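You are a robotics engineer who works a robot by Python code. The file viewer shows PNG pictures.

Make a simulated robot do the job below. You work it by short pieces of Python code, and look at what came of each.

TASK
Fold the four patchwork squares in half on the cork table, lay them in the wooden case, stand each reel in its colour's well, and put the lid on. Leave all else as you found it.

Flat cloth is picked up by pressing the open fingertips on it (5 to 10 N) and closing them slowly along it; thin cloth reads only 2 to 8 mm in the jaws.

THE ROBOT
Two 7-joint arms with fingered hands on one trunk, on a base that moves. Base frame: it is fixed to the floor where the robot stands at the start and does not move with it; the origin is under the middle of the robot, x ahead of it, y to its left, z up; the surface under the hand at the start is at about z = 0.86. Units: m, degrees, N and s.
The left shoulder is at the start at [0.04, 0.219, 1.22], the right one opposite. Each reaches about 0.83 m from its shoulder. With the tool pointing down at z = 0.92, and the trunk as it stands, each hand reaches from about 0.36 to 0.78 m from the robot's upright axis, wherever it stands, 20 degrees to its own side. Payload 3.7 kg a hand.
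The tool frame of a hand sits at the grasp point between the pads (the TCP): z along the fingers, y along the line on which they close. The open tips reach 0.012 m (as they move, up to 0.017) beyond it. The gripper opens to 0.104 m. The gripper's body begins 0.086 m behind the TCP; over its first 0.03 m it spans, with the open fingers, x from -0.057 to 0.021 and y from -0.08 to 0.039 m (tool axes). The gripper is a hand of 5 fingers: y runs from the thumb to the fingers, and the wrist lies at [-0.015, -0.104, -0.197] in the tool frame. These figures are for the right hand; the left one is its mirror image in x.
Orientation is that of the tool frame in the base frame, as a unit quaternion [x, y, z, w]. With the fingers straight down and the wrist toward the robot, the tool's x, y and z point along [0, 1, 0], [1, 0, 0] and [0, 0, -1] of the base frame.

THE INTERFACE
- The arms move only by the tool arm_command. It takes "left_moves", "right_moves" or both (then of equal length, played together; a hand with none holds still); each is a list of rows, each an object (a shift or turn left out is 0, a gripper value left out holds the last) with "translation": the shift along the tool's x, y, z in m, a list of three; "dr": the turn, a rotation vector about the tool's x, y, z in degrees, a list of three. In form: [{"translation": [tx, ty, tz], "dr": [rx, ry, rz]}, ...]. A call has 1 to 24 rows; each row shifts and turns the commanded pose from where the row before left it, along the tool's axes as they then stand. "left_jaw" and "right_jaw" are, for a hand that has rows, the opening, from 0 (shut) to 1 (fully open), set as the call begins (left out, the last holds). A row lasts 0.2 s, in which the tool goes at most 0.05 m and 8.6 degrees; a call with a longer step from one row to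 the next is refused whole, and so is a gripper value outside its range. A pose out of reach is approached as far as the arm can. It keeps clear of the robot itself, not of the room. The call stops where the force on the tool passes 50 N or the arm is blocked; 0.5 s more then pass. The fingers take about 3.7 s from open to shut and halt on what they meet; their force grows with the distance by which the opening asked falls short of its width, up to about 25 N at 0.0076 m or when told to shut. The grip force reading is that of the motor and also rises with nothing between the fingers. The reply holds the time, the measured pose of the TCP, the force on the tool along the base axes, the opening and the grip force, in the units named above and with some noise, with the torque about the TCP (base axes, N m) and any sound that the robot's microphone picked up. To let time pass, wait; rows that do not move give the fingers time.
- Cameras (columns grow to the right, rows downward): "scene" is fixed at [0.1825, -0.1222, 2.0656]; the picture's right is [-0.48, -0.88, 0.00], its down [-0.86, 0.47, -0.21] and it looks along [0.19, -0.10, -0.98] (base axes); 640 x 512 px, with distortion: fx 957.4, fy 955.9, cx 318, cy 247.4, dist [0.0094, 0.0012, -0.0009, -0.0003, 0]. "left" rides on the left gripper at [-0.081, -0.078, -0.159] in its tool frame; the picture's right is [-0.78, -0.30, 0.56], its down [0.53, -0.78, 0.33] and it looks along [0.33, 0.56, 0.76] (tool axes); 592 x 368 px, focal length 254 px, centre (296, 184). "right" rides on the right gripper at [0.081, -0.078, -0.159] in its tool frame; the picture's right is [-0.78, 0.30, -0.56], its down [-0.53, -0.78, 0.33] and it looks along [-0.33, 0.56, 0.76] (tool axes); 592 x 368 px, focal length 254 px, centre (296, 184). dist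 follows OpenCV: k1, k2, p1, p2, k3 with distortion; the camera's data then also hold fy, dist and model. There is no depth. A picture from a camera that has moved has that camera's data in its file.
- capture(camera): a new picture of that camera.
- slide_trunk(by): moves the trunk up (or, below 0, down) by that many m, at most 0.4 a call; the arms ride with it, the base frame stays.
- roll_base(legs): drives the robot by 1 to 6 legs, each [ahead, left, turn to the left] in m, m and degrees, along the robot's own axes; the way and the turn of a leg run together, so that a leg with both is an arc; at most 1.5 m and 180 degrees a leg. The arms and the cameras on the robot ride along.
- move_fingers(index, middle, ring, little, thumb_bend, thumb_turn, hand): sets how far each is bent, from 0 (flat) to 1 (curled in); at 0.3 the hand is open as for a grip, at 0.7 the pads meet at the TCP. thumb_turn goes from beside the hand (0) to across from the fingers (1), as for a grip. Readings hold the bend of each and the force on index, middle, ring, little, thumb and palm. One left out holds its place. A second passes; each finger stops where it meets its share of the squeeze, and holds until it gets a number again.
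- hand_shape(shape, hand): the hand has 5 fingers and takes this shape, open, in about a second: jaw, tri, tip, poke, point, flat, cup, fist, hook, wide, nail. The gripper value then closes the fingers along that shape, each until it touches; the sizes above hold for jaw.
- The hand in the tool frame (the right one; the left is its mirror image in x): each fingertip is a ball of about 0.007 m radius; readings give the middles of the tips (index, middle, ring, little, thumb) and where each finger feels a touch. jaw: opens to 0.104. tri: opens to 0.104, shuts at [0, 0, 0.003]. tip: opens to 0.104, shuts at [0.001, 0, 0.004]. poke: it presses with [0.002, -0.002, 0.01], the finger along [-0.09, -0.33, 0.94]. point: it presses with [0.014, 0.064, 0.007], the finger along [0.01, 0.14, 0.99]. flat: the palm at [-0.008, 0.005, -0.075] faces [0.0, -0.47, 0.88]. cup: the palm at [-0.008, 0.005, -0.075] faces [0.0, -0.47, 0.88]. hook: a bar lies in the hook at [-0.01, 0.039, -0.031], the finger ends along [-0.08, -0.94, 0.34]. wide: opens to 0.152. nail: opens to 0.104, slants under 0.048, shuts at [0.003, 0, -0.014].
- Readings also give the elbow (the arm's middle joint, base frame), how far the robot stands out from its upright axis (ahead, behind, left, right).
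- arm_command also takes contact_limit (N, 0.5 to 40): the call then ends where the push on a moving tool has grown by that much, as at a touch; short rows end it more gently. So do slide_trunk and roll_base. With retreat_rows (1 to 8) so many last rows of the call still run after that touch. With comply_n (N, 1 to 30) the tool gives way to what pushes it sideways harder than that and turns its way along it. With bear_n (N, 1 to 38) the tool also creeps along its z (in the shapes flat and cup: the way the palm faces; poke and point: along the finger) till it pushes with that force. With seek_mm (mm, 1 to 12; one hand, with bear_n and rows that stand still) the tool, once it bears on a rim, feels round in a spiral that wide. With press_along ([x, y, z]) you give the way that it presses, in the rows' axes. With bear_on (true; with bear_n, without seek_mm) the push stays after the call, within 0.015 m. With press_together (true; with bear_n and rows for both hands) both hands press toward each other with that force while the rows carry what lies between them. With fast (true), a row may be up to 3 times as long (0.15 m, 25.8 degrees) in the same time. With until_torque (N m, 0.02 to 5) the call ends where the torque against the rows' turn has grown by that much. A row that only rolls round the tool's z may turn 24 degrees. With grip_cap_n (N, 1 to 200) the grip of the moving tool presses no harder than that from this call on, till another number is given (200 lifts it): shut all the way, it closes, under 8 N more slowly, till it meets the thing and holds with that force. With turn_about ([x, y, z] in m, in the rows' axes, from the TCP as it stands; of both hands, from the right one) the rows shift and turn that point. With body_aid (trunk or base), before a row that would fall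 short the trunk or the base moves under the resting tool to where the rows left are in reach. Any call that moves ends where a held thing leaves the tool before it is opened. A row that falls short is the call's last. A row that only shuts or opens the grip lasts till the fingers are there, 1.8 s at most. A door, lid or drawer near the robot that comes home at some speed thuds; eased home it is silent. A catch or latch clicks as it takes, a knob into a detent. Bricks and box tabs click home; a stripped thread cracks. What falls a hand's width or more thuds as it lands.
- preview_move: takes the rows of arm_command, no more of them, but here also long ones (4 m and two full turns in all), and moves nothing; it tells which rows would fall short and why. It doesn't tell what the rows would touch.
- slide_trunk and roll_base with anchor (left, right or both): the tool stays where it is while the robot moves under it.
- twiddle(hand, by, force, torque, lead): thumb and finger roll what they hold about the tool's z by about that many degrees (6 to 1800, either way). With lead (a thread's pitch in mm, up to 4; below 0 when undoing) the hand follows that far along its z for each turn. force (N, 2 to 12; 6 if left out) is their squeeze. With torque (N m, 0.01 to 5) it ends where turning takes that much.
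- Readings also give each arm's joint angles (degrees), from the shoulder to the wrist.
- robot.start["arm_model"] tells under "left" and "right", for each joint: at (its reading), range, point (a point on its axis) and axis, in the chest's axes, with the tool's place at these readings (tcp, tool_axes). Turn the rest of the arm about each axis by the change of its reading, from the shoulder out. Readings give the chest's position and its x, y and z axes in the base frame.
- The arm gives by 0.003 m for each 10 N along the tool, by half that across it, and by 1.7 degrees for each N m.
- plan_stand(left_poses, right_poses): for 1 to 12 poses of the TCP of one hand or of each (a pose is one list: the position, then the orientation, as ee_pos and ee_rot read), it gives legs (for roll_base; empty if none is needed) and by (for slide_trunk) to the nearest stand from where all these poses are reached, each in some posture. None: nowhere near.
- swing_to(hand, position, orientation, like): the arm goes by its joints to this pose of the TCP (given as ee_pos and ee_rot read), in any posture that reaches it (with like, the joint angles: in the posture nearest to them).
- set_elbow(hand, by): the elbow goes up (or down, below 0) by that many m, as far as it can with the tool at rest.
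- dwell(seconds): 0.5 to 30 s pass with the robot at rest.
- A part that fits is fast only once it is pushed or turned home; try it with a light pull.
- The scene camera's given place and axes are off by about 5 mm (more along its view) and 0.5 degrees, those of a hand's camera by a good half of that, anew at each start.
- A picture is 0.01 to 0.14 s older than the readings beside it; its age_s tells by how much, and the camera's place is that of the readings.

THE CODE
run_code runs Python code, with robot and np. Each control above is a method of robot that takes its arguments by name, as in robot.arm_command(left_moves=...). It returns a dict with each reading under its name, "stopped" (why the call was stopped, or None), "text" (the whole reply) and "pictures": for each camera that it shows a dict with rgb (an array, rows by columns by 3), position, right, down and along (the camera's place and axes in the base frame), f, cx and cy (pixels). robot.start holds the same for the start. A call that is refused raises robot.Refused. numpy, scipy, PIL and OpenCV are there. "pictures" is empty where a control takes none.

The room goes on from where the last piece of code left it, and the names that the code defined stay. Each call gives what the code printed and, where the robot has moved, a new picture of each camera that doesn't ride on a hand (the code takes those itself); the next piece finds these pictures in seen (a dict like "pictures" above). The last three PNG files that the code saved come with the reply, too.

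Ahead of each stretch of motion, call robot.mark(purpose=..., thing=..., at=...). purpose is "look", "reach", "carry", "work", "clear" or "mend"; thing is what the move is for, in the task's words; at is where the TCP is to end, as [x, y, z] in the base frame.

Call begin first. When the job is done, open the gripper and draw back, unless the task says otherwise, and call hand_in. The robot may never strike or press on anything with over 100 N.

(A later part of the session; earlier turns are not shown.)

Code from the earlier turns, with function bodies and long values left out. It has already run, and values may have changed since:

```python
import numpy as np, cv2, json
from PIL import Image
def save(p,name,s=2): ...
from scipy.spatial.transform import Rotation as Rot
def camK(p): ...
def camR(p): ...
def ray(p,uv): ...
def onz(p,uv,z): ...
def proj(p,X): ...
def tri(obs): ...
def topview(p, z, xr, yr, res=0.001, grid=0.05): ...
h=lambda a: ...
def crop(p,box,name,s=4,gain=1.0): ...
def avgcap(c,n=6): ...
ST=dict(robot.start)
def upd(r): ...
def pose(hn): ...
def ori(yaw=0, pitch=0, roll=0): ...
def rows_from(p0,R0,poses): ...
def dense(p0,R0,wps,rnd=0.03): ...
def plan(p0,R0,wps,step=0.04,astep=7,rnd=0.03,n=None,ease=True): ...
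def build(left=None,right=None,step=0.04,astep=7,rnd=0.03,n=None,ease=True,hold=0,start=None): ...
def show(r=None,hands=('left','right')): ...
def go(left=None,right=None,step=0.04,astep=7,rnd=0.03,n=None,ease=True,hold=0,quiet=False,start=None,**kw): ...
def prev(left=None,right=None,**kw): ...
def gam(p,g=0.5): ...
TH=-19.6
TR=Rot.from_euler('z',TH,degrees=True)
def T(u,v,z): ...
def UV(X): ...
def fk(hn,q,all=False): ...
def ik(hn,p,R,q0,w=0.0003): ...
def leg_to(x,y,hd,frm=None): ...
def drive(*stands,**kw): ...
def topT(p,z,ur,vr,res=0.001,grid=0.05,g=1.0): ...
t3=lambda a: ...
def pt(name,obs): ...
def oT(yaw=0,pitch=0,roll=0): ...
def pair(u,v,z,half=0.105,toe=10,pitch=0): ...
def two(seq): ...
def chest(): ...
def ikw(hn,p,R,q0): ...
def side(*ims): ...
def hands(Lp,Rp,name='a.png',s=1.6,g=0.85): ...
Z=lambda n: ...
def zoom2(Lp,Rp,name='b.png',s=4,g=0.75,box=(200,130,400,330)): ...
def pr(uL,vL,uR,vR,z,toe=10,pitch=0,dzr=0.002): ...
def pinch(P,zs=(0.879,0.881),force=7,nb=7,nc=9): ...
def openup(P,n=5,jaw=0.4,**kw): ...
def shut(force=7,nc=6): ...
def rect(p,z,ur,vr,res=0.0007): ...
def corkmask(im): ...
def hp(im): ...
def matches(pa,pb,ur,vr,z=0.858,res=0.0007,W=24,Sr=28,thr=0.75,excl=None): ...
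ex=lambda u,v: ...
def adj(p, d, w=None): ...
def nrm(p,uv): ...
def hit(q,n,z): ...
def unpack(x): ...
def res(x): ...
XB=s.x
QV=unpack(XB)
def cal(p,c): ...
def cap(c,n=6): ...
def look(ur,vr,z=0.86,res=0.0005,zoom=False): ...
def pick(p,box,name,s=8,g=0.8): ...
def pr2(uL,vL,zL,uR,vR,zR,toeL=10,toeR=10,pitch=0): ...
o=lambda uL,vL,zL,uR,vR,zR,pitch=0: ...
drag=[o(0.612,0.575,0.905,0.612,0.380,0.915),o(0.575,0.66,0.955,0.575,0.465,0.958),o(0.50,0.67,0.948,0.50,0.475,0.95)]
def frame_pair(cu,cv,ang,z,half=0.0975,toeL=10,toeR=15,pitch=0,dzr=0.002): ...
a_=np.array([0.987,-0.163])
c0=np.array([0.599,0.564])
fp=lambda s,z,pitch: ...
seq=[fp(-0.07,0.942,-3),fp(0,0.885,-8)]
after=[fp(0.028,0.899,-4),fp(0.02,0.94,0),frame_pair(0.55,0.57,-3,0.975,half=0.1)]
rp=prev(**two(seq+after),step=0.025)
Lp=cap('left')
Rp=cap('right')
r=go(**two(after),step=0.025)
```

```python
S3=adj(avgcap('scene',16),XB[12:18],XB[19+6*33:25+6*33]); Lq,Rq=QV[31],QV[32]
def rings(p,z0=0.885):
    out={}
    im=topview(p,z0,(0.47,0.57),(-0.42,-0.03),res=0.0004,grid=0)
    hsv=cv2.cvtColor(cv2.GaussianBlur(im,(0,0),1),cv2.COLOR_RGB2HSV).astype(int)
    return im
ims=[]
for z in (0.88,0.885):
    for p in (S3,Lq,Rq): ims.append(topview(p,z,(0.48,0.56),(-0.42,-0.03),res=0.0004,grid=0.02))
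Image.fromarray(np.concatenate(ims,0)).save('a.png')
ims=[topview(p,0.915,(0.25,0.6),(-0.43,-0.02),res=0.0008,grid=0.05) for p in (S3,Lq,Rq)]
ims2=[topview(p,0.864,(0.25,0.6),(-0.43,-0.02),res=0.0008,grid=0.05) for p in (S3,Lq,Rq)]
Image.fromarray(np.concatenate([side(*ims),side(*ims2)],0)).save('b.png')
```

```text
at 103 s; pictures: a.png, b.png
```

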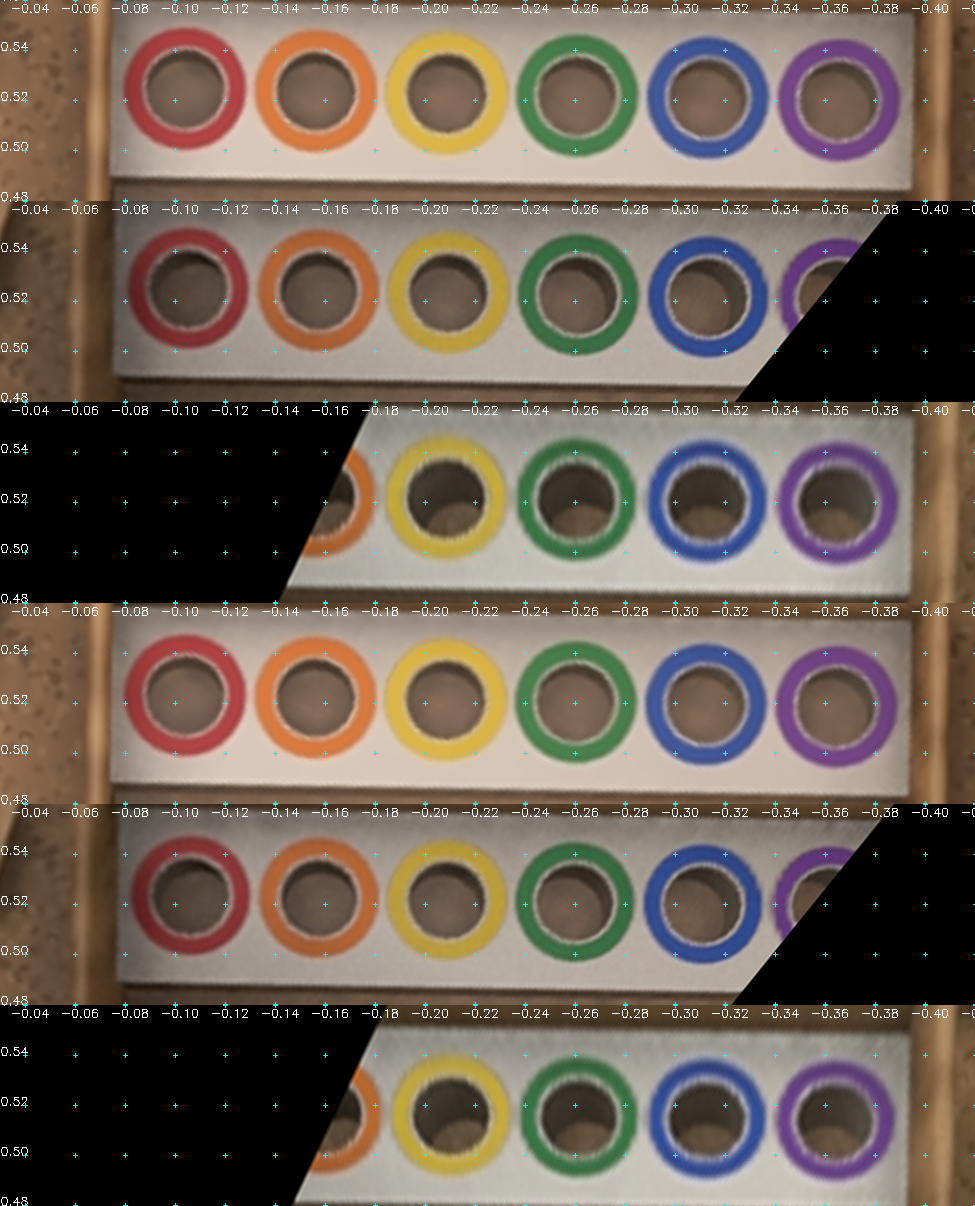

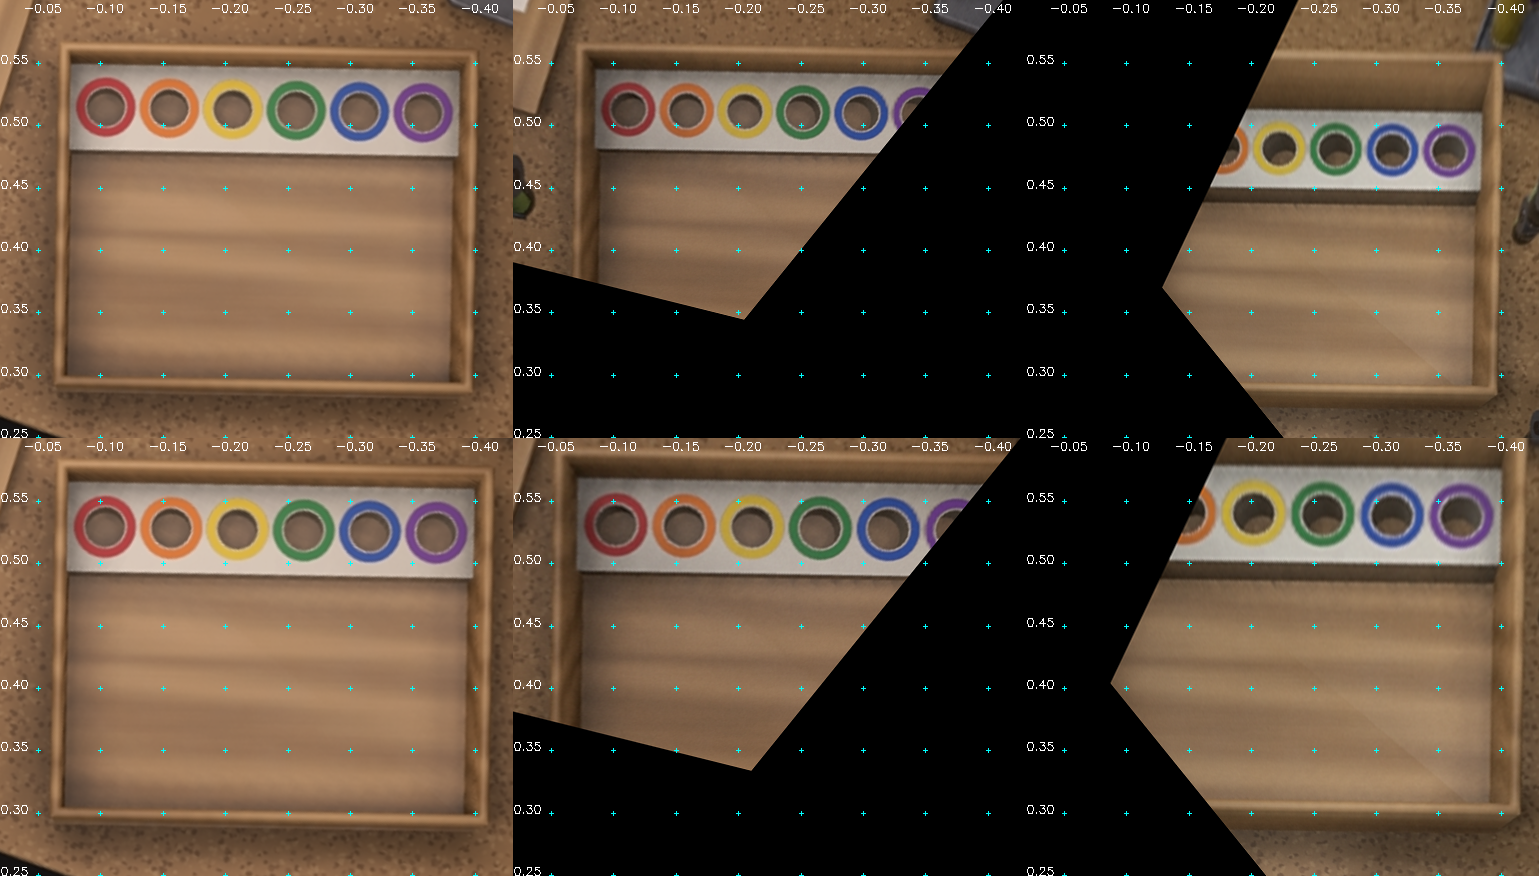

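```python
X,e=tri([(S3,(488,427)),(QV[14],h((640,700)))]); print('box corner',X,UV(X),e)
X,e=tri([(S3,(473,394)),(QV[14],h((622,622)))]); print('leg foot',X,UV(X),e, UV(onz(S3,(473,394),0)))
CY=-1.0
def cpair(x,z,y=-0.232,half=0.085,toe=22,pitch=0,dzr=0.002,yaw=CY):
    F0=Rot.from_euler('z',yaw,degrees=True); F=F0*Rot.from_euler('y',-pitch,degrees=True)
    c=np.array([x,y,z]); d=F0.apply([0,half,0])
    return (c+d,F*ori(-toe)),(c-d+[0,0,dzr],F*ori(toe))
def ikb(hn,p,R,q0,base,dz=0):
    C=Rot.from_euler('z',base[2],degrees=True); c=np.array([base[0],base[1],1.22+dz])
    s=ik(hn,C.inv().apply(np.array(p)-c),C.inv()*R,np.array(q0,float)); return s[0],s[1],s[2],C.apply(s[3])+c
seed=[35,22,-38,105,22,-90,32]
for base in [(-0.06,-0.02,-19.6),(-0.08,-0.05,-10),(-0.09,-0.08,-5)]:
    print(base,UV([base[0],base[1],0]))
    for x,z in [(0.33,1.02),(0.33,0.885),(0.46,0.885),(0.46,1.02)]:
        P=cpair(x,z)
        for hn,pp in zip(('left','right'),P):
            s=ikb(hn,*pp,seed,base); print('  ',x,z,hn,np.round(s[0]),round(s[1],4),round(s[2],1),s[3])
```

```text
box corner [ 0.0584 -0.463   0.0681] [ 0.2103 -0.4166  0.0681] [0.0012162108328582968, 0.001216210832858338]
leg foot [ 0.1709 -0.4906 -0.0381] [ 0.3256 -0.4049 -0.0381] [0.04165457063832915, 0.04165457063832917] [ 0.2845 -0.4105  0.    ]
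(-0.06, -0.02, -19.6) [-0.0498 -0.039   0.    ]
   0.33 1.02 left [  65.   18.  -66.  122.   36. -112.   77.] 0.0 0.0 [0.3423 0.1549 1.0959]
   0.33 1.02 right [ 41.  33. -24. 116.  56. -95.   5.] 0.0 0.0 [ 0.0301 -0.4574  1.0304]
   0.33 0.885 left [  26.   10.  -52.  116.   -1. -100.   50.] 0.0 0.0 [0.2074 0.1641 0.944 ]
   0.33 0.885 right [ 27.  36. -32. 110.  48. -73.  -1.] 0.0 0.0 [-0.0309 -0.4515  0.996 ]
   0.46 0.885 left [ 37.  12. -43.  95.  10. -86.  40.] 0.0 0.0 [0.2573 0.1577 0.9795]
   0.46 0.885 right [ 44.  19. -34.  78.  46. -71. -13.] 0.0 0.0 [ 0.0829 -0.3991  1.0148]
   0.46 1.02 left [  51.   10.  -39.  101.   18. -105.   39.] 0.0 0.0 [0.3046 0.1279 1.0353]
   0.46 1.02 right [ 56.  18. -30.  84.  49. -88.  -7.] 0.0 0.0 [ 0.12   -0.4095  1.0651]
(-0.08, -0.05, -10) [-0.0586 -0.0739  0.    ]
   0.33 1.02 left [  54.    8.  -56.  117.   26. -112.   56.] 0.0 0.0 [0.2607 0.144  1.0446]
   0.33 1.02 right [ 36.  39. -19. 122.  55. -96.  12.] 0.0 0.0 [ 0.0477 -0.4895  1.0299]
   0.33 0.885 left [ 30.   8. -53. 111.   4. -95.  44.] 0.0 0.0 [0.1661 0.1592 0.9515]
   0.33 0.885 right [ 21.  43. -28. 116.  45. -72.   8.] 0.0 0.0 [-0.0168 -0.4935  1.004 ]
   0.46 0.885 left [ 42.   6. -46.  86.  14. -80.  34.] 0.0 0.0 [0.2174 0.1409 0.9928]
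   0.46 0.885 right [ 39.  27. -31.  85.  44. -71.  -5.] 0.0 0.0 [ 0.0905 -0.436   1.0102]
   0.46 1.02 left [ 55.   4. -41.  92.  21. -98.  33.] 0.0 0.0 [0.2616 0.122  1.0496]
   0.46 1.02 right [ 52.  26. -27.  91.  48. -89.  -0.] 0.0 0.0 [ 0.1325 -0.4407  1.0574]
(-0.09, -0.08, -5) [-0.0579 -0.1056  0.    ]
   0.33 1.02 left [  48.    4.  -49.  116.   21. -112.   43.] 0.0 0.0 [0.2131 0.122  1.019 ]
   0.33 1.02 right [ 34.  40. -18. 126.  52. -97.  17.] 0.0 0.0 [ 0.0658 -0.5117  1.0281]
   0.33 0.885 left [ 31.   8. -53. 110.   7. -92.  40.] 0.0 0.0 [0.1416 0.1522 0.9546]
   0.33 0.885 right [ 18.  44. -27. 119.  41. -72.  15.] 0.0 0.0 [-0.0011 -0.5216  1.005 ]
   0.46 0.885 left [ 43.   4. -46.  83.  16. -77.  29.] 0.0 0.0 [0.1951 0.1268 0.9985]
   0.46 0.885 right [ 37.  30. -31.  89.  42. -71.   1.] 0.0 0.0 [ 0.0991 -0.4627  1.0079]
   0.46 1.02 left [ 56.   2. -42.  89.  23. -95.  29.] 0.0 0.0 [0.2381 0.1127 1.0552]
   0.46 1.02 right [ 50.  29. -26.  95.  46. -90.   5.] 0.0 0.0 [ 0.1436 -0.4634  1.0534]
at 103 s; pictures: none, as the robot has not moved
```

```python
def fpair(cu,cv,ang,z,pitch=0,half=0.095,toe=14): return frame_pair(cu,cv,ang,z,half=half,toeL=toe,toeR=toe,pitch=pitch)
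b=T(-0.07,0.70,0)
robot.mark(purpose='reach',thing='green patchwork square',at=list(T(0.385,0.87,0.87)))
r=drive((b[0],b[1],TH))
r=go(**two([fpair(0.38,0.777,-1,0.93)]),step=0.04)
Lp,Rp=look((0.22,0.48),(0.59,0.97),z=0.866)
```

```text
legs [[-0.005  0.208  0.2  ]] base [0.1703, 0.6865, -19.4] uv [-0.0699  0.7038  0.    ]
t 105.2 stopped: None
left pos [0.8122 0.6474 0.9753] ypr [-32.3  -0.3  -0.2] F [0.2, 0.1, -0.5] w 0.0411 gf 0.1 ff [0.0, 0.0, 0.0, 0.1, 0.0, 0.0] q [50.9, 22.7, -30.7, 84.4, 33.9, -83.3, 14.6] elb [0.545, 0.904, 1.047]
right pos [0.7369 0.4633 0.9783] ypr [-7.5 -0.3 -0.2] F [0.0, -0.1, -0.7] w 0.0419 gf 0.1 ff [0.1, 0.1, 0.1, 0.0, 0.0, 0.0] q [56.6, 6.7, -43.2, 79.4, 23.8, -85.7, 30.6] elb [0.3841, 0.3519, 1.058]
t 107.4 stopped: None
left pos [0.6513 0.6929 0.93  ] ypr [-34.7   0.1  -0.1] F [0.2, 0.0, -0.5] w 0.0411 gf 0.1 ff [0.1, 0.0, 0.0, 0.0, 0.0, 0.1] q [25.4, 34.5, -28.3, 123.3, 30.8, -89.0, 27.8] elb [0.46, 0.9969, 0.987]
right pos [0.5848 0.5155 0.9315] ypr [-6.5 -0.1 -0.1] F [0.0, 0.0, -0.5] w 0.0419 gf 0.0 ff [0.0, 0.0, 0.0, 0.1, 0.0, 0.0] q [39.8, 17.3, -52.5, 116.0, 17.9, -97.5, 47.1] elb [0.303, 0.321, 0.992]
  >> left joints allow a turn about the tool's z of: [210.0, -40.0] | right joints allow a turn about the tool's z of: [30.0, -220.0]
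at 107 s; pictures: scene, a.png, c.png
```

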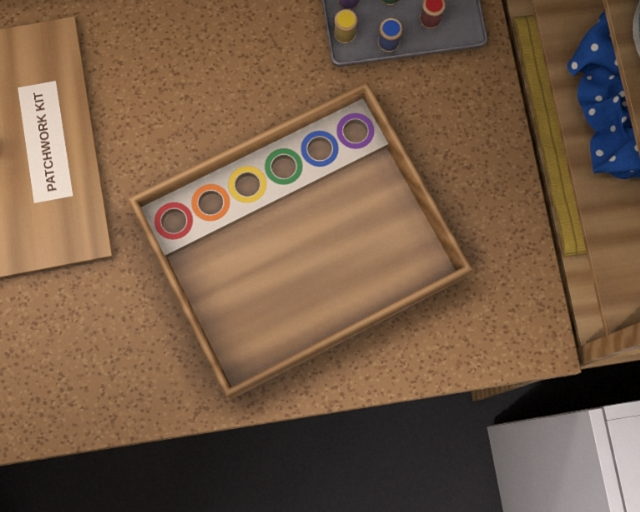

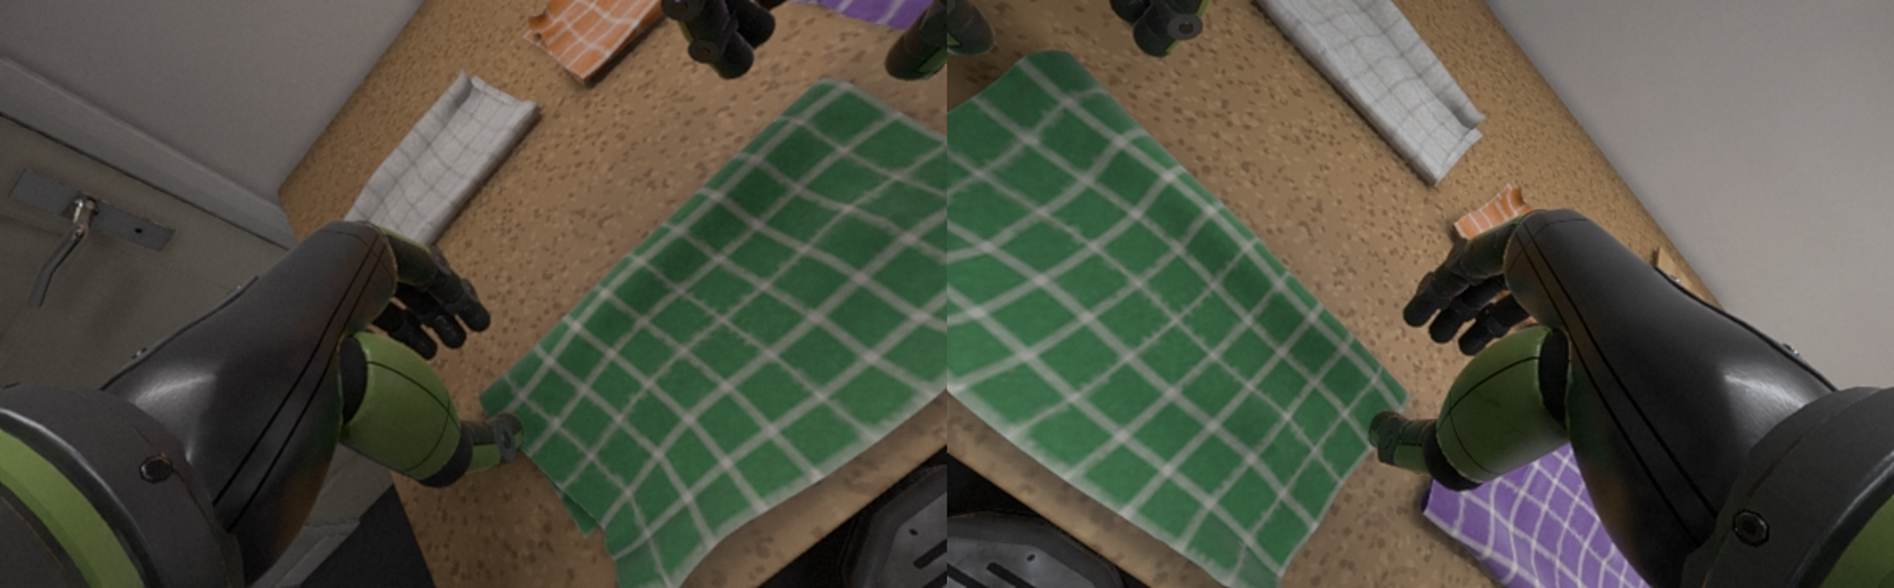

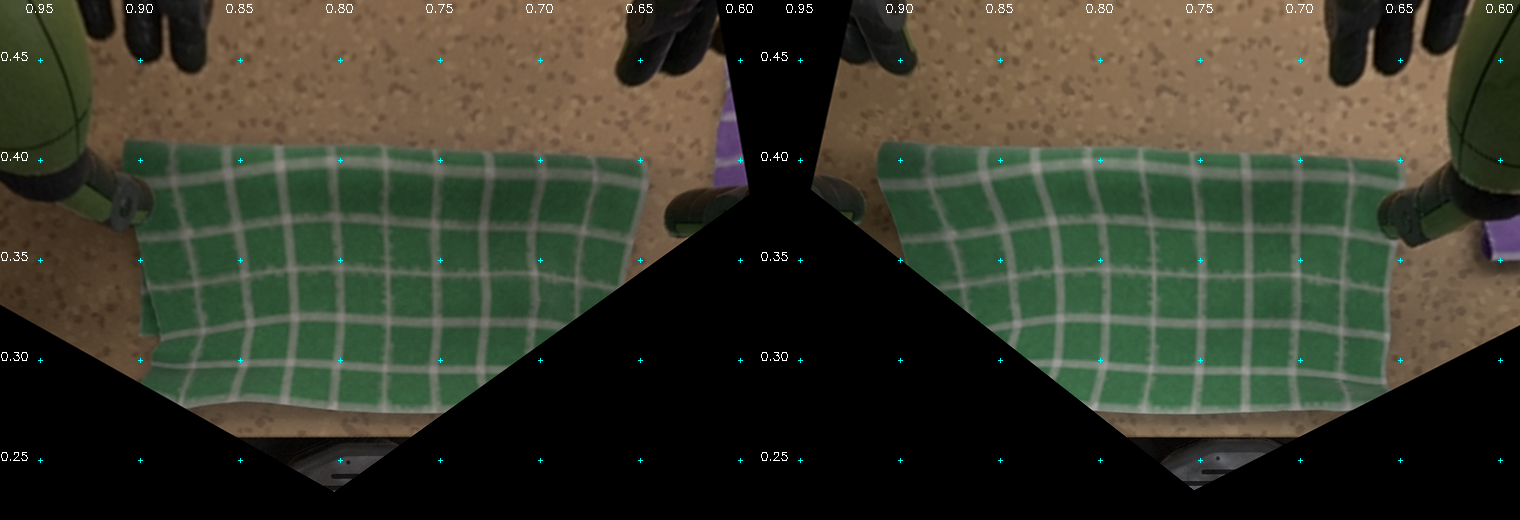

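```python
P=fpair(0.392,0.778,-2,0.877)
r=go(**two([fpair(0.392,0.778,-2,0.90),P]),step=0.018,left_jaw=0.3,right_jaw=0.3)
r=upd(robot.arm_command(left_moves=Z(6),right_moves=Z(6),bear_n=7)); show(r)
La_,Ra_=cap('left'),cap('right'); zoom2(La_,Ra_,'pre.png')
robot.mark(purpose='reach',thing='green patchwork square',at=list(P[0][0]))
ok=shut()
Lp,Rp=look((0.22,0.48),(0.59,0.97),z=0.862)
zoom2(Lp,Rp,'b.png')
a=np.array(Image.open('pre.png')); b=np.array(Image.open('b.png')); Image.fromarray(np.concatenate([a[200:700],b[200:700]],0)).save('b.png')
```

```text
t 108.9 stopped: None
left pos [0.6651 0.6897 0.8773] ypr [-35.7  -0.2   0.4] F [-0.1, 0.2, -0.5] w 0.0306 gf 0.1 ff [0.0, 0.0, 0.1, 0.1, 0.0, 0.0] q [21.7, 33.9, -30.5, 115.9, 27.5, -79.2, 24.3] elb [0.4449, 0.998, 0.9771]
right pos [0.5952 0.5131 0.8784] ypr [-7.9  0.2  0. ] F [0.2, 0.1, -0.6] w 0.0322 gf 0.1 ff [0.1, 0.0, 0.0, 0.0, 0.0, 0.0] q [35.4, 17.8, -54.8, 109.9, 12.9, -88.6, 47.8] elb [0.284, 0.325, 0.9769]
  >> left joints allow a turn about the tool's z of: [210.0, -80.0] | right joints allow a turn about the tool's z of: [50.0, -210.0]
t 110.6 stopped: None
left pos [0.6651 0.6892 0.869 ] ypr [-35.7  -0.1   0.3] F [-0.5, 0.1, 7.7] w 0.0325 gf 0.0 ff [1.2, 0.0, 0.0, 0.0, 1.3, 0.0] q [20.9, 33.6, -30.9, 114.7, 26.8, -77.6, 24.0] elb [0.4421, 0.9981, 0.9751]
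right pos [0.595  0.5131 0.871 ] ypr [-7.9  0.1  0.1] F [-0.5, -0.1, 6.6] w 0.0328 gf 0.0 ff [0.0, 0.0, 0.1, 0.0, 0.1, 0.0] q [34.8, 17.9, -54.9, 108.9, 12.5, -87.1, 47.8] elb [0.2822, 0.326, 0.975]
  >> left joints allow a turn about the tool's z of: [200.0, -90.0] | right joints allow a turn about the tool's z of: [50.0, -210.0]
t 113.7 stopped: None
left pos [0.6647 0.6883 0.87  ] ypr [-35.7   0.1   0.2] F [-0.6, -0.7, 7.0] w 0.0 gf 25.2 ff [0.1, 0.0, 0.1, 0.1, 0.0, 0.1] q [20.9, 33.6, -30.9, 114.9, 26.8, -77.6, 24.1] elb [0.4409, 0.9979, 0.9748]
right pos [0.5958 0.5141 0.8707] ypr [-7.9  0.3  0.3] F [0.7, 1.8, 6.2] w 0.0 gf 25.2 ff [0.0, 0.0, 0.1, 0.0, 0.0, 0.0] q [34.7, 17.9, -54.9, 108.9, 12.4, -86.8, 47.8] elb [0.281, 0.326, 0.9748]
  >> left joints allow a turn about the tool's z of: [200.0, -90.0] | right joints allow a turn about the tool's z of: [50.0, -210.0]
held True
at 114 s; pictures: scene, a.png, c.png, b.png
```

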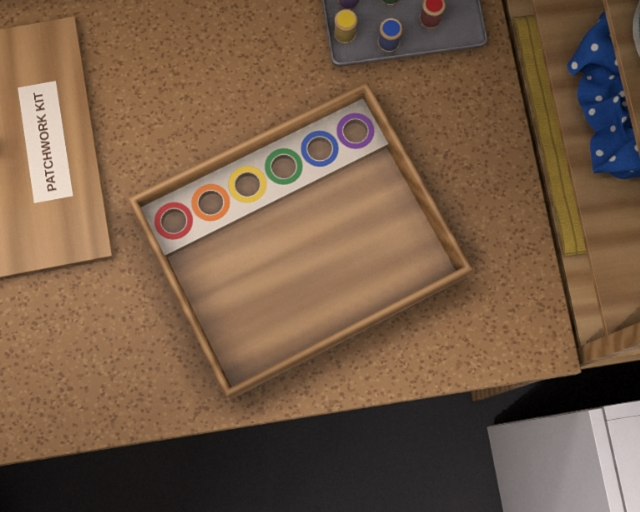

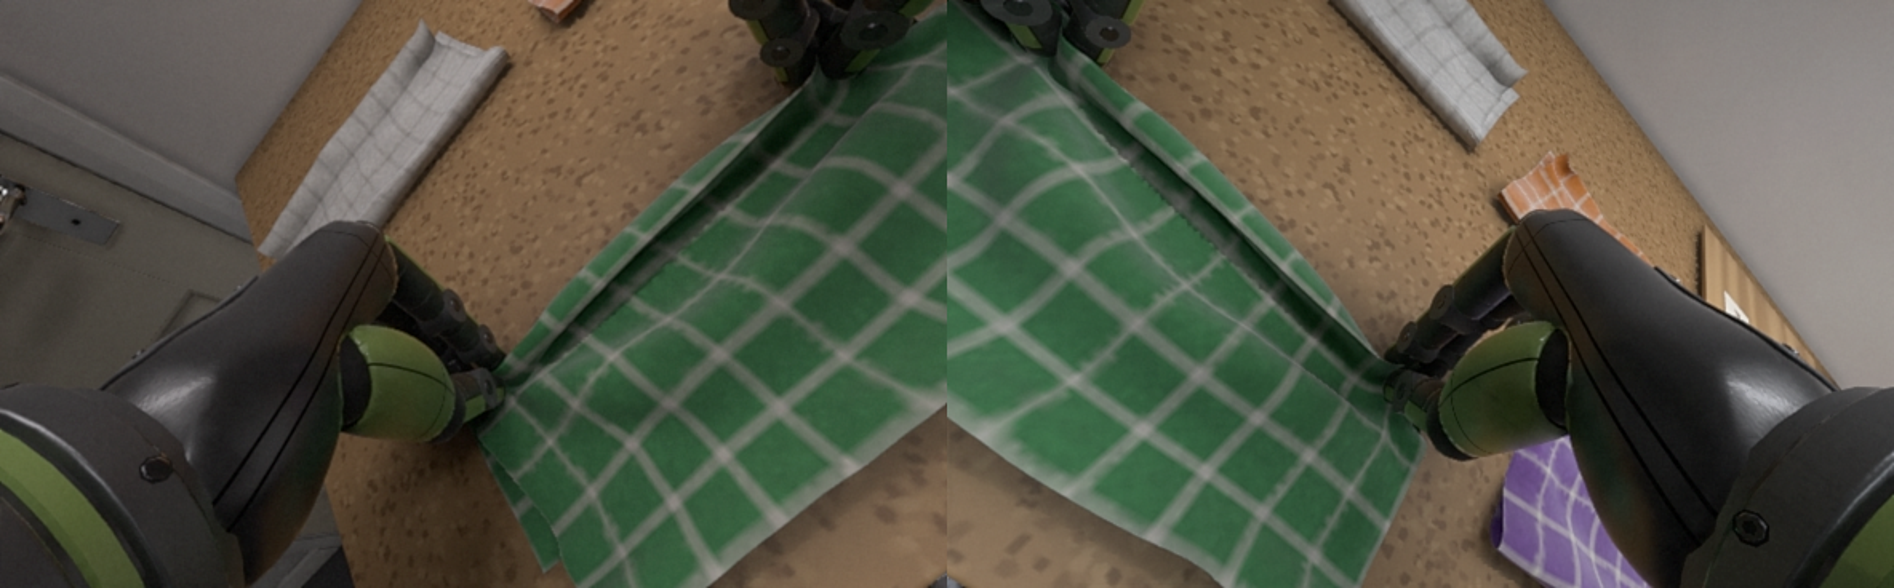

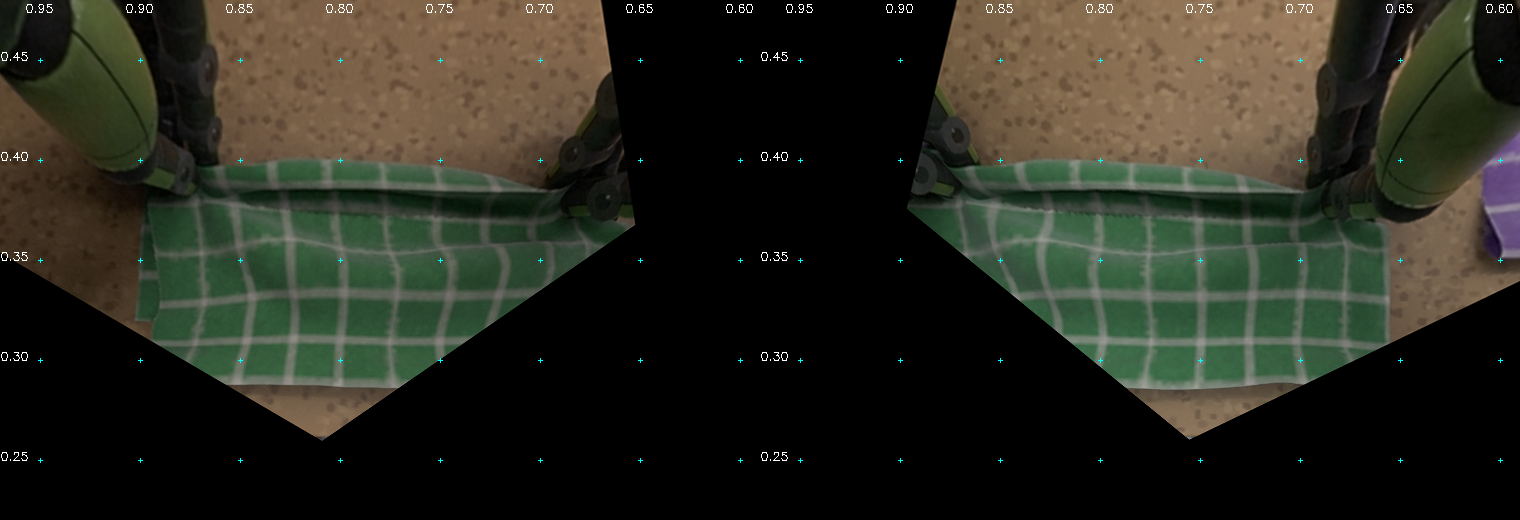

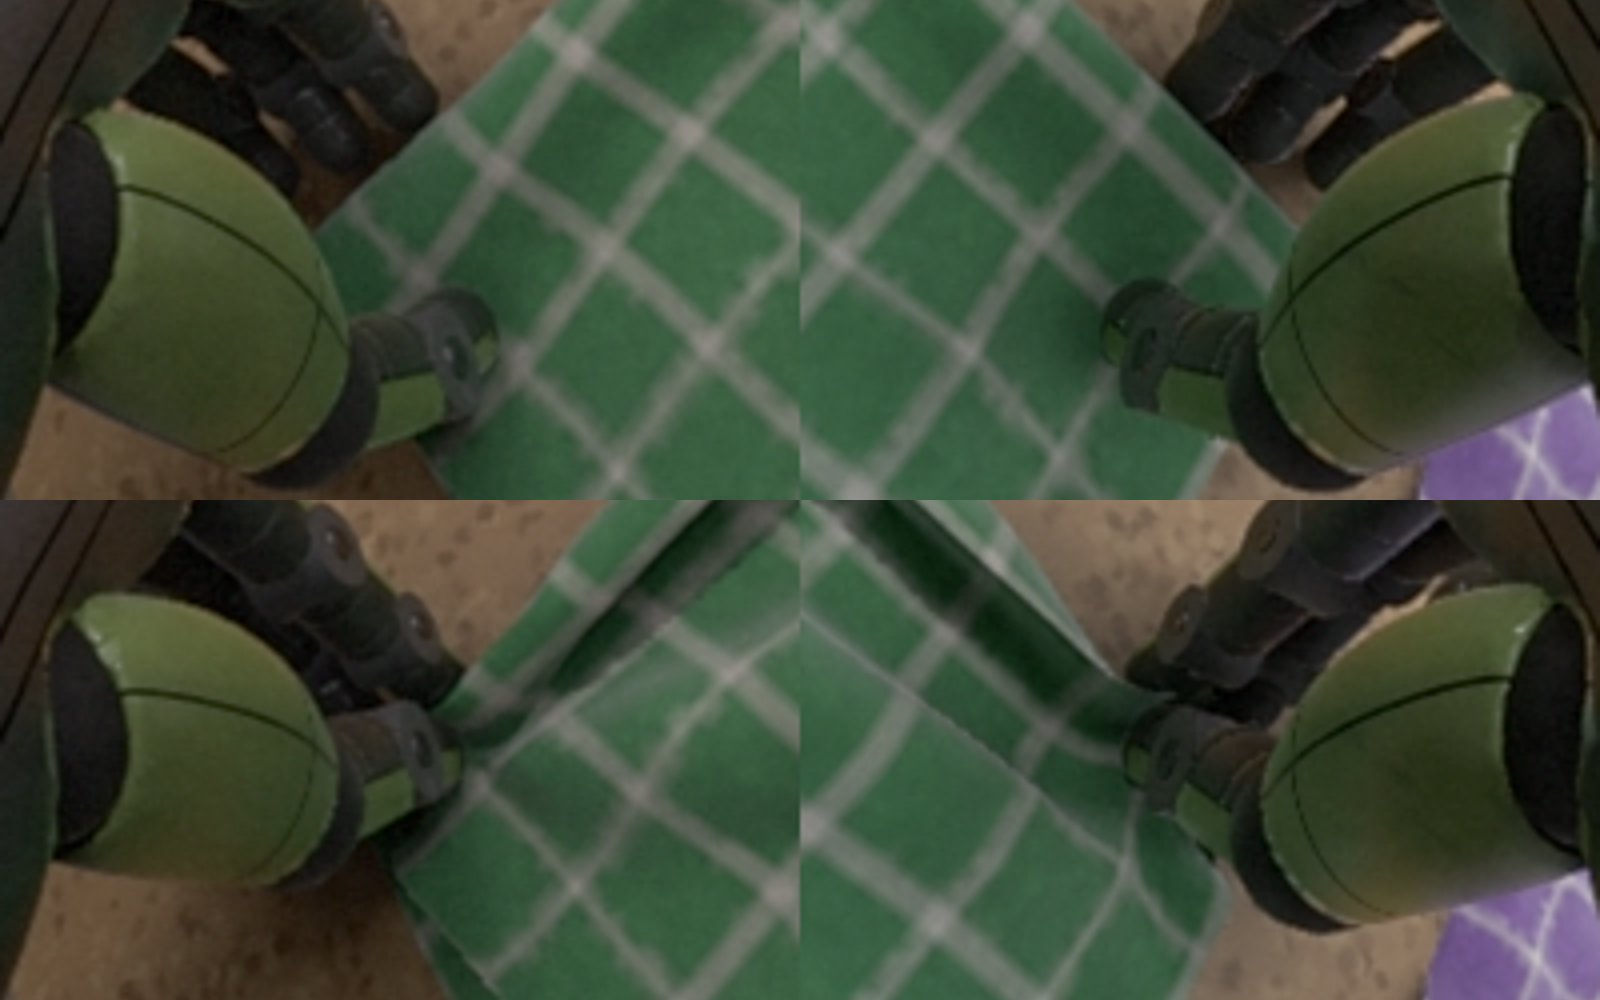

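```python
robot.mark(purpose='carry',thing='green patchwork square',at=list(cpair(0.45,0.88)[0][0]))
seq=[fpair(0.385,0.778,-2,0.92),fpair(0.375,0.775,-1,0.99,pitch=4),fpair(0.40,0.76,2,1.06,pitch=10)]
prev(**two(seq),step=0.025)
r=go(**two(seq),step=0.025)
Lp,Rp=cap('left'),cap('right'); hands(Lp,Rp,g=0.7); zoom2(Lp,Rp,g=0.6)
```

```text
9 rows: every row is in reach
left fingertips at the last pose, as now bent (base frame): [[0.661, 0.667, 1.051], [0.669, 0.682, 1.052], [0.676, 0.698, 1.056], [0.684, 0.71, 1.069], [0.656, 0.679, 1.051]]
right fingertips at the last pose, as now bent (base frame): [[0.606, 0.496, 1.053], [0.602, 0.48, 1.054], [0.602, 0.462, 1.059], [0.601, 0.448, 1.071], [0.594, 0.492, 1.054]]
t 116.0 stopped: None
left pos [0.6615 0.6733 1.0561] ypr [-31.6   9.5   2.3] F [-0.4, -1.9, -0.3] w 0.0 gf 25.0 ff [0.1, 0.0, 0.0, 0.0, 0.0, 0.0] q [42.0, 29.6, -27.5, 129.7, 30.7, -104.6, 33.1] elb [0.5191, 0.9511, 1.024]
right pos [0.6033 0.4909 1.0578] ypr [-3.4  9.7 -2.5] F [0.8, 2.0, -0.9] w 0.0 gf 25.0 ff [0.0, 0.0, 0.1, 0.0, 0.0, 0.0] q [51.8, 16.5, -44.4, 122.1, 23.5, -105.9, 41.3] elb [0.3459, 0.3089, 1.041]
  >> left joints allow a turn about the tool's z of: [220.0, -20.0] | right joints allow a turn about the tool's z of: [20.0, -220.0]
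at 116 s; pictures: scene, a.png, b.png
```

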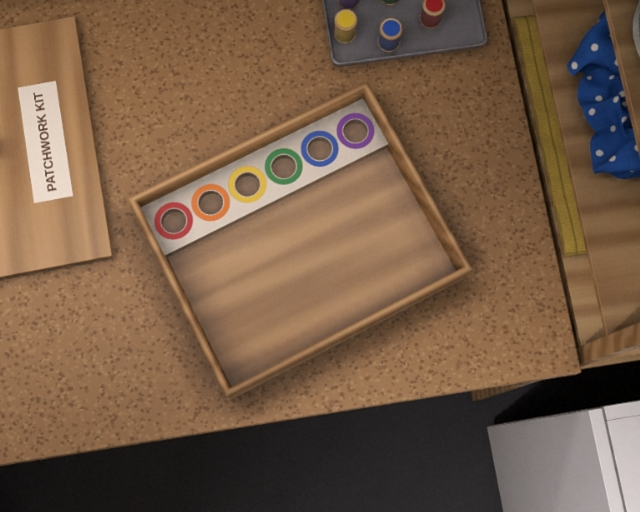

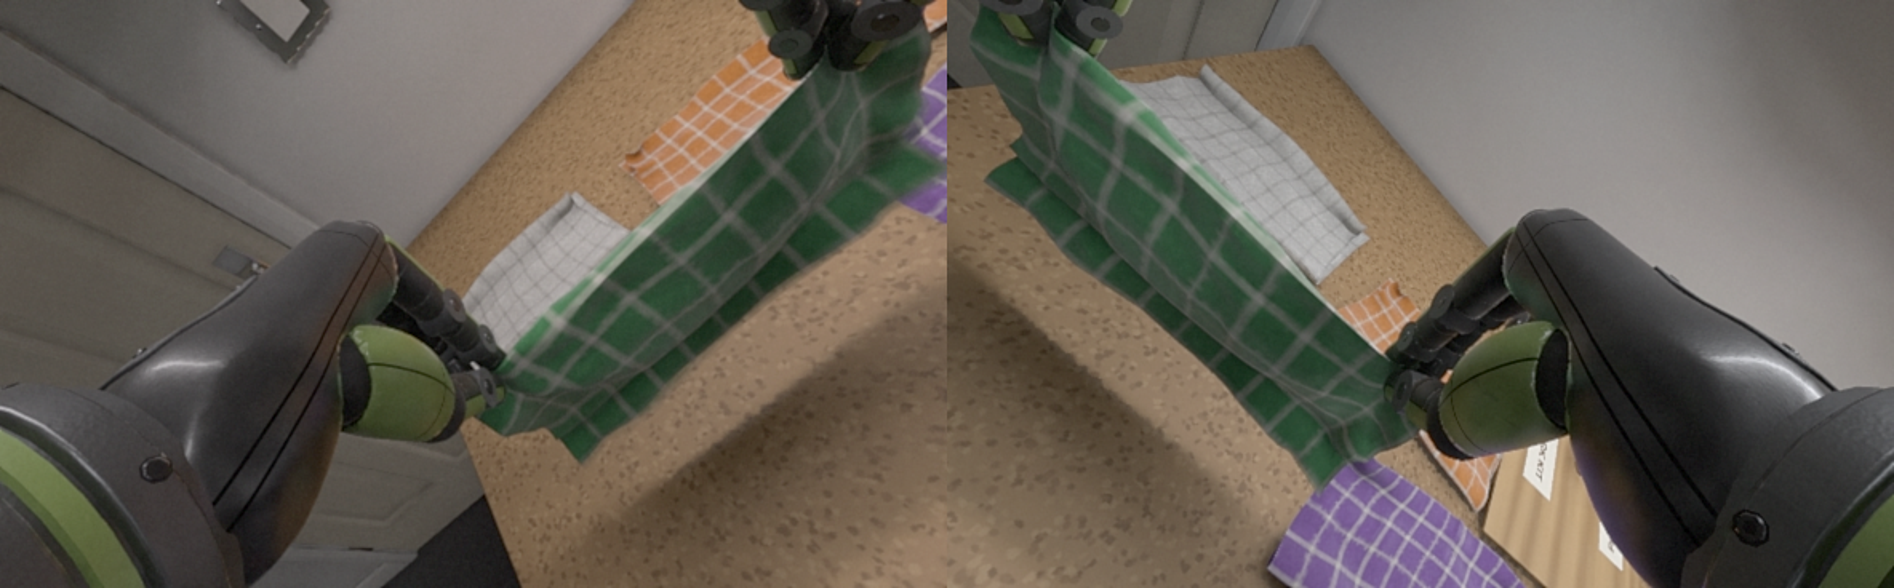

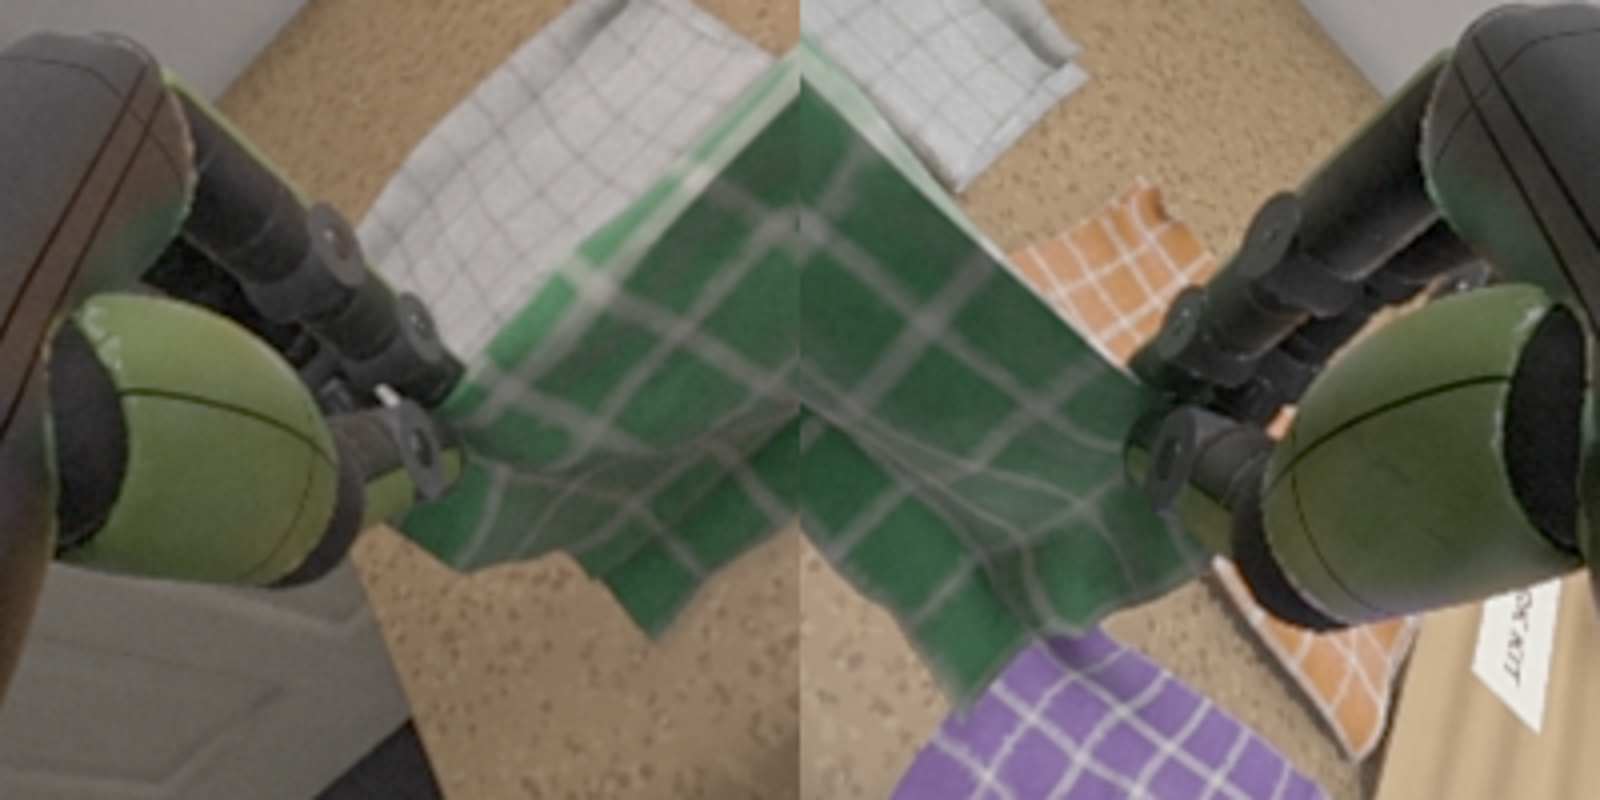

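```python
d16=lambda x,y:((x%947.2+0.5)/1.6-0.5,(y+0.5)/1.6-0.5)
X,e=tri([(Lp,d16(583,463)),(Rp,d16(985,180))]); print('left corner',UV(X),e,'tcp',UV(ST['left_ee_pos']))
CS=T(-0.06,-0.05,0); CSTAND=(CS[0],CS[1],-14); print(CSTAND)
if X[2]>0.935:
    r=drive(CSTAND)
    Lp,Rp=cap('left'),cap('right'); hands(Lp,Rp,g=0.7)
```

```text
left corner [0.3828 0.8738 0.9434] [0.0001799493658748143, 0.00017994936587443933] tcp [0.3973 0.8562 1.0561]
(np.float64(-0.07329602565475055), np.float64(-0.026975778454349536), -14)
legs [[-0.028 -0.754  5.5  ]] base [-0.0696, -0.0218, -13.8] uv [-0.0583 -0.0439  0.    ]
t 120.9 stopped: None
left pos [0.4212 0.0131 1.0555] ypr [-25.9   9.4   2.2] F [-0.2, -1.4, -0.5] w 0.0 gf 25.0 ff [0.0, 0.0, 0.0, 0.0, 0.1, 0.0] q [41.9, 29.6, -27.5, 129.7, 30.7, -104.5, 33.0] elb [0.2511, 0.2751, 1.024]
right pos [ 0.3812 -0.1739  1.0575] ypr [ 2.3  9.6 -2.6] F [0.3, 1.9, -0.8] w 0.0 gf 25.2 ff [0.1, 0.0, 0.0, 0.0, 0.0, 0.0] q [51.7, 16.5, -44.4, 122.1, 23.4, -105.8, 41.3] elb [0.143, -0.3822, 1.0408]
at 121 s; pictures: scene, a.png
```

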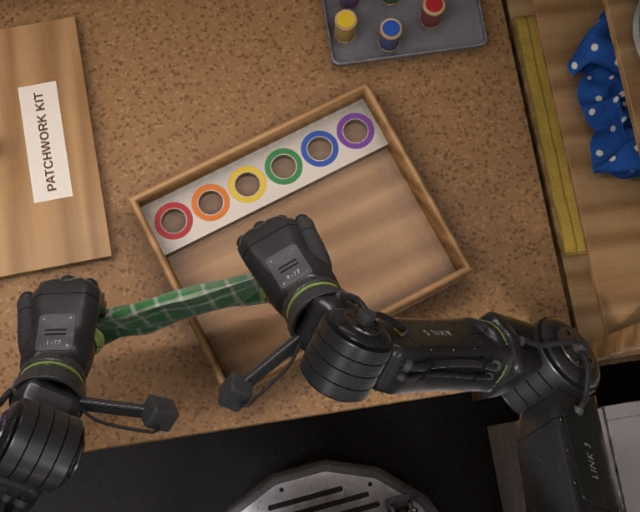

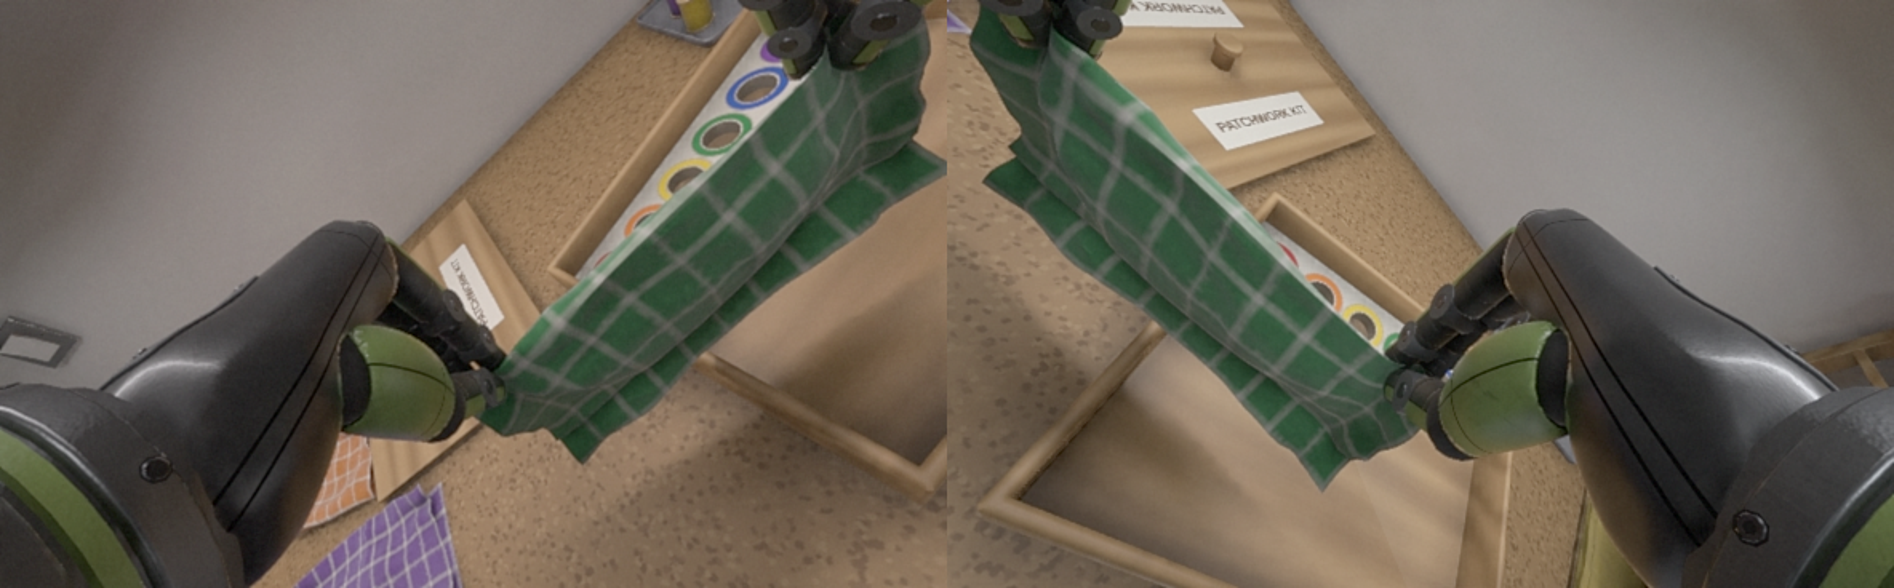

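```python
Image.fromarray(np.concatenate([topview(p,0.88,(0.48,0.58),(-0.42,-0.03),res=0.0004,grid=0.02) for p in (S3,Lp,Rp)],0)).save('c.png')
cp=lambda x,z,pitch=0,y=-0.232,half=0.0935:cpair(x,z,y=y,half=half,toe=14,pitch=pitch)
seq1=[cp(0.365,1.05,8),cp(0.35,0.987,3)]
seq2=[cp(0.395,0.955,-2),cp(0.463,0.887,-10)]
rp=prev(**two(seq1+seq2),step=0.04)
assert 'every row' in rp['text']
robot.mark(purpose='carry',thing='green patchwork square',at=list(seq2[-1][0][0]))
r=go(**two(seq1),step=0.03)
Lp,Rp=cap('left'),cap('right'); hands(Lp,Rp,g=0.7)
```

```text
11 rows: every row is in reach
left fingertips at the last pose, as now bent (base frame): [[0.464, -0.145, 0.882], [0.468, -0.128, 0.882], [0.472, -0.112, 0.885], [0.479, -0.098, 0.896], [0.458, -0.136, 0.885]]
right fingertips at the last pose, as now bent (base frame): [[0.461, -0.32, 0.884], [0.461, -0.337, 0.884], [0.467, -0.354, 0.887], [0.474, -0.368, 0.898], [0.451, -0.328, 0.888]]
t 121.9 stopped: stopped in row 4 (right hand): the arm was blocked (forearm on something outside); the commanded pose is now the measured one
left pos [ 0.4064 -0.0251  1.0544] ypr [-23.5   8.7   2. ] F [-0.2, 0.3, -0.1] w 0.0 gf 24.9 ff [0.0, 0.0, 0.1, 0.0, 0.0, 0.0] q [45.0, 22.8, -34.2, 128.7, 24.2, -109.8, 38.2] elb [0.2631, 0.2341, 1.0218]
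right pos [ 0.3765 -0.2095  1.057 ] ypr [ 4.8  9.1 -2.4] F [0.4, 0.2, -0.6] w 0.0 gf 25.0 ff [0.1, 0.0, 0.0, 0.1, 0.1, 0.0] q [49.7, 22.5, -39.3, 123.6, 29.5, -102.4, 36.4] elb [0.122, -0.4108, 1.0389]
  >> left joints allow a turn about the tool's z of: [230.0, -10.0] | right joints allow a turn about the tool's z of: [110.0, -220.0] | the right forearm leant on something, up to 25 N | stops so far: 1 | stopped in row 4 (right hand): the arm was blocked (forearm on something outside); the commanded pose is now the measured one
at 123 s; pictures: scene, c.png, a.png
```

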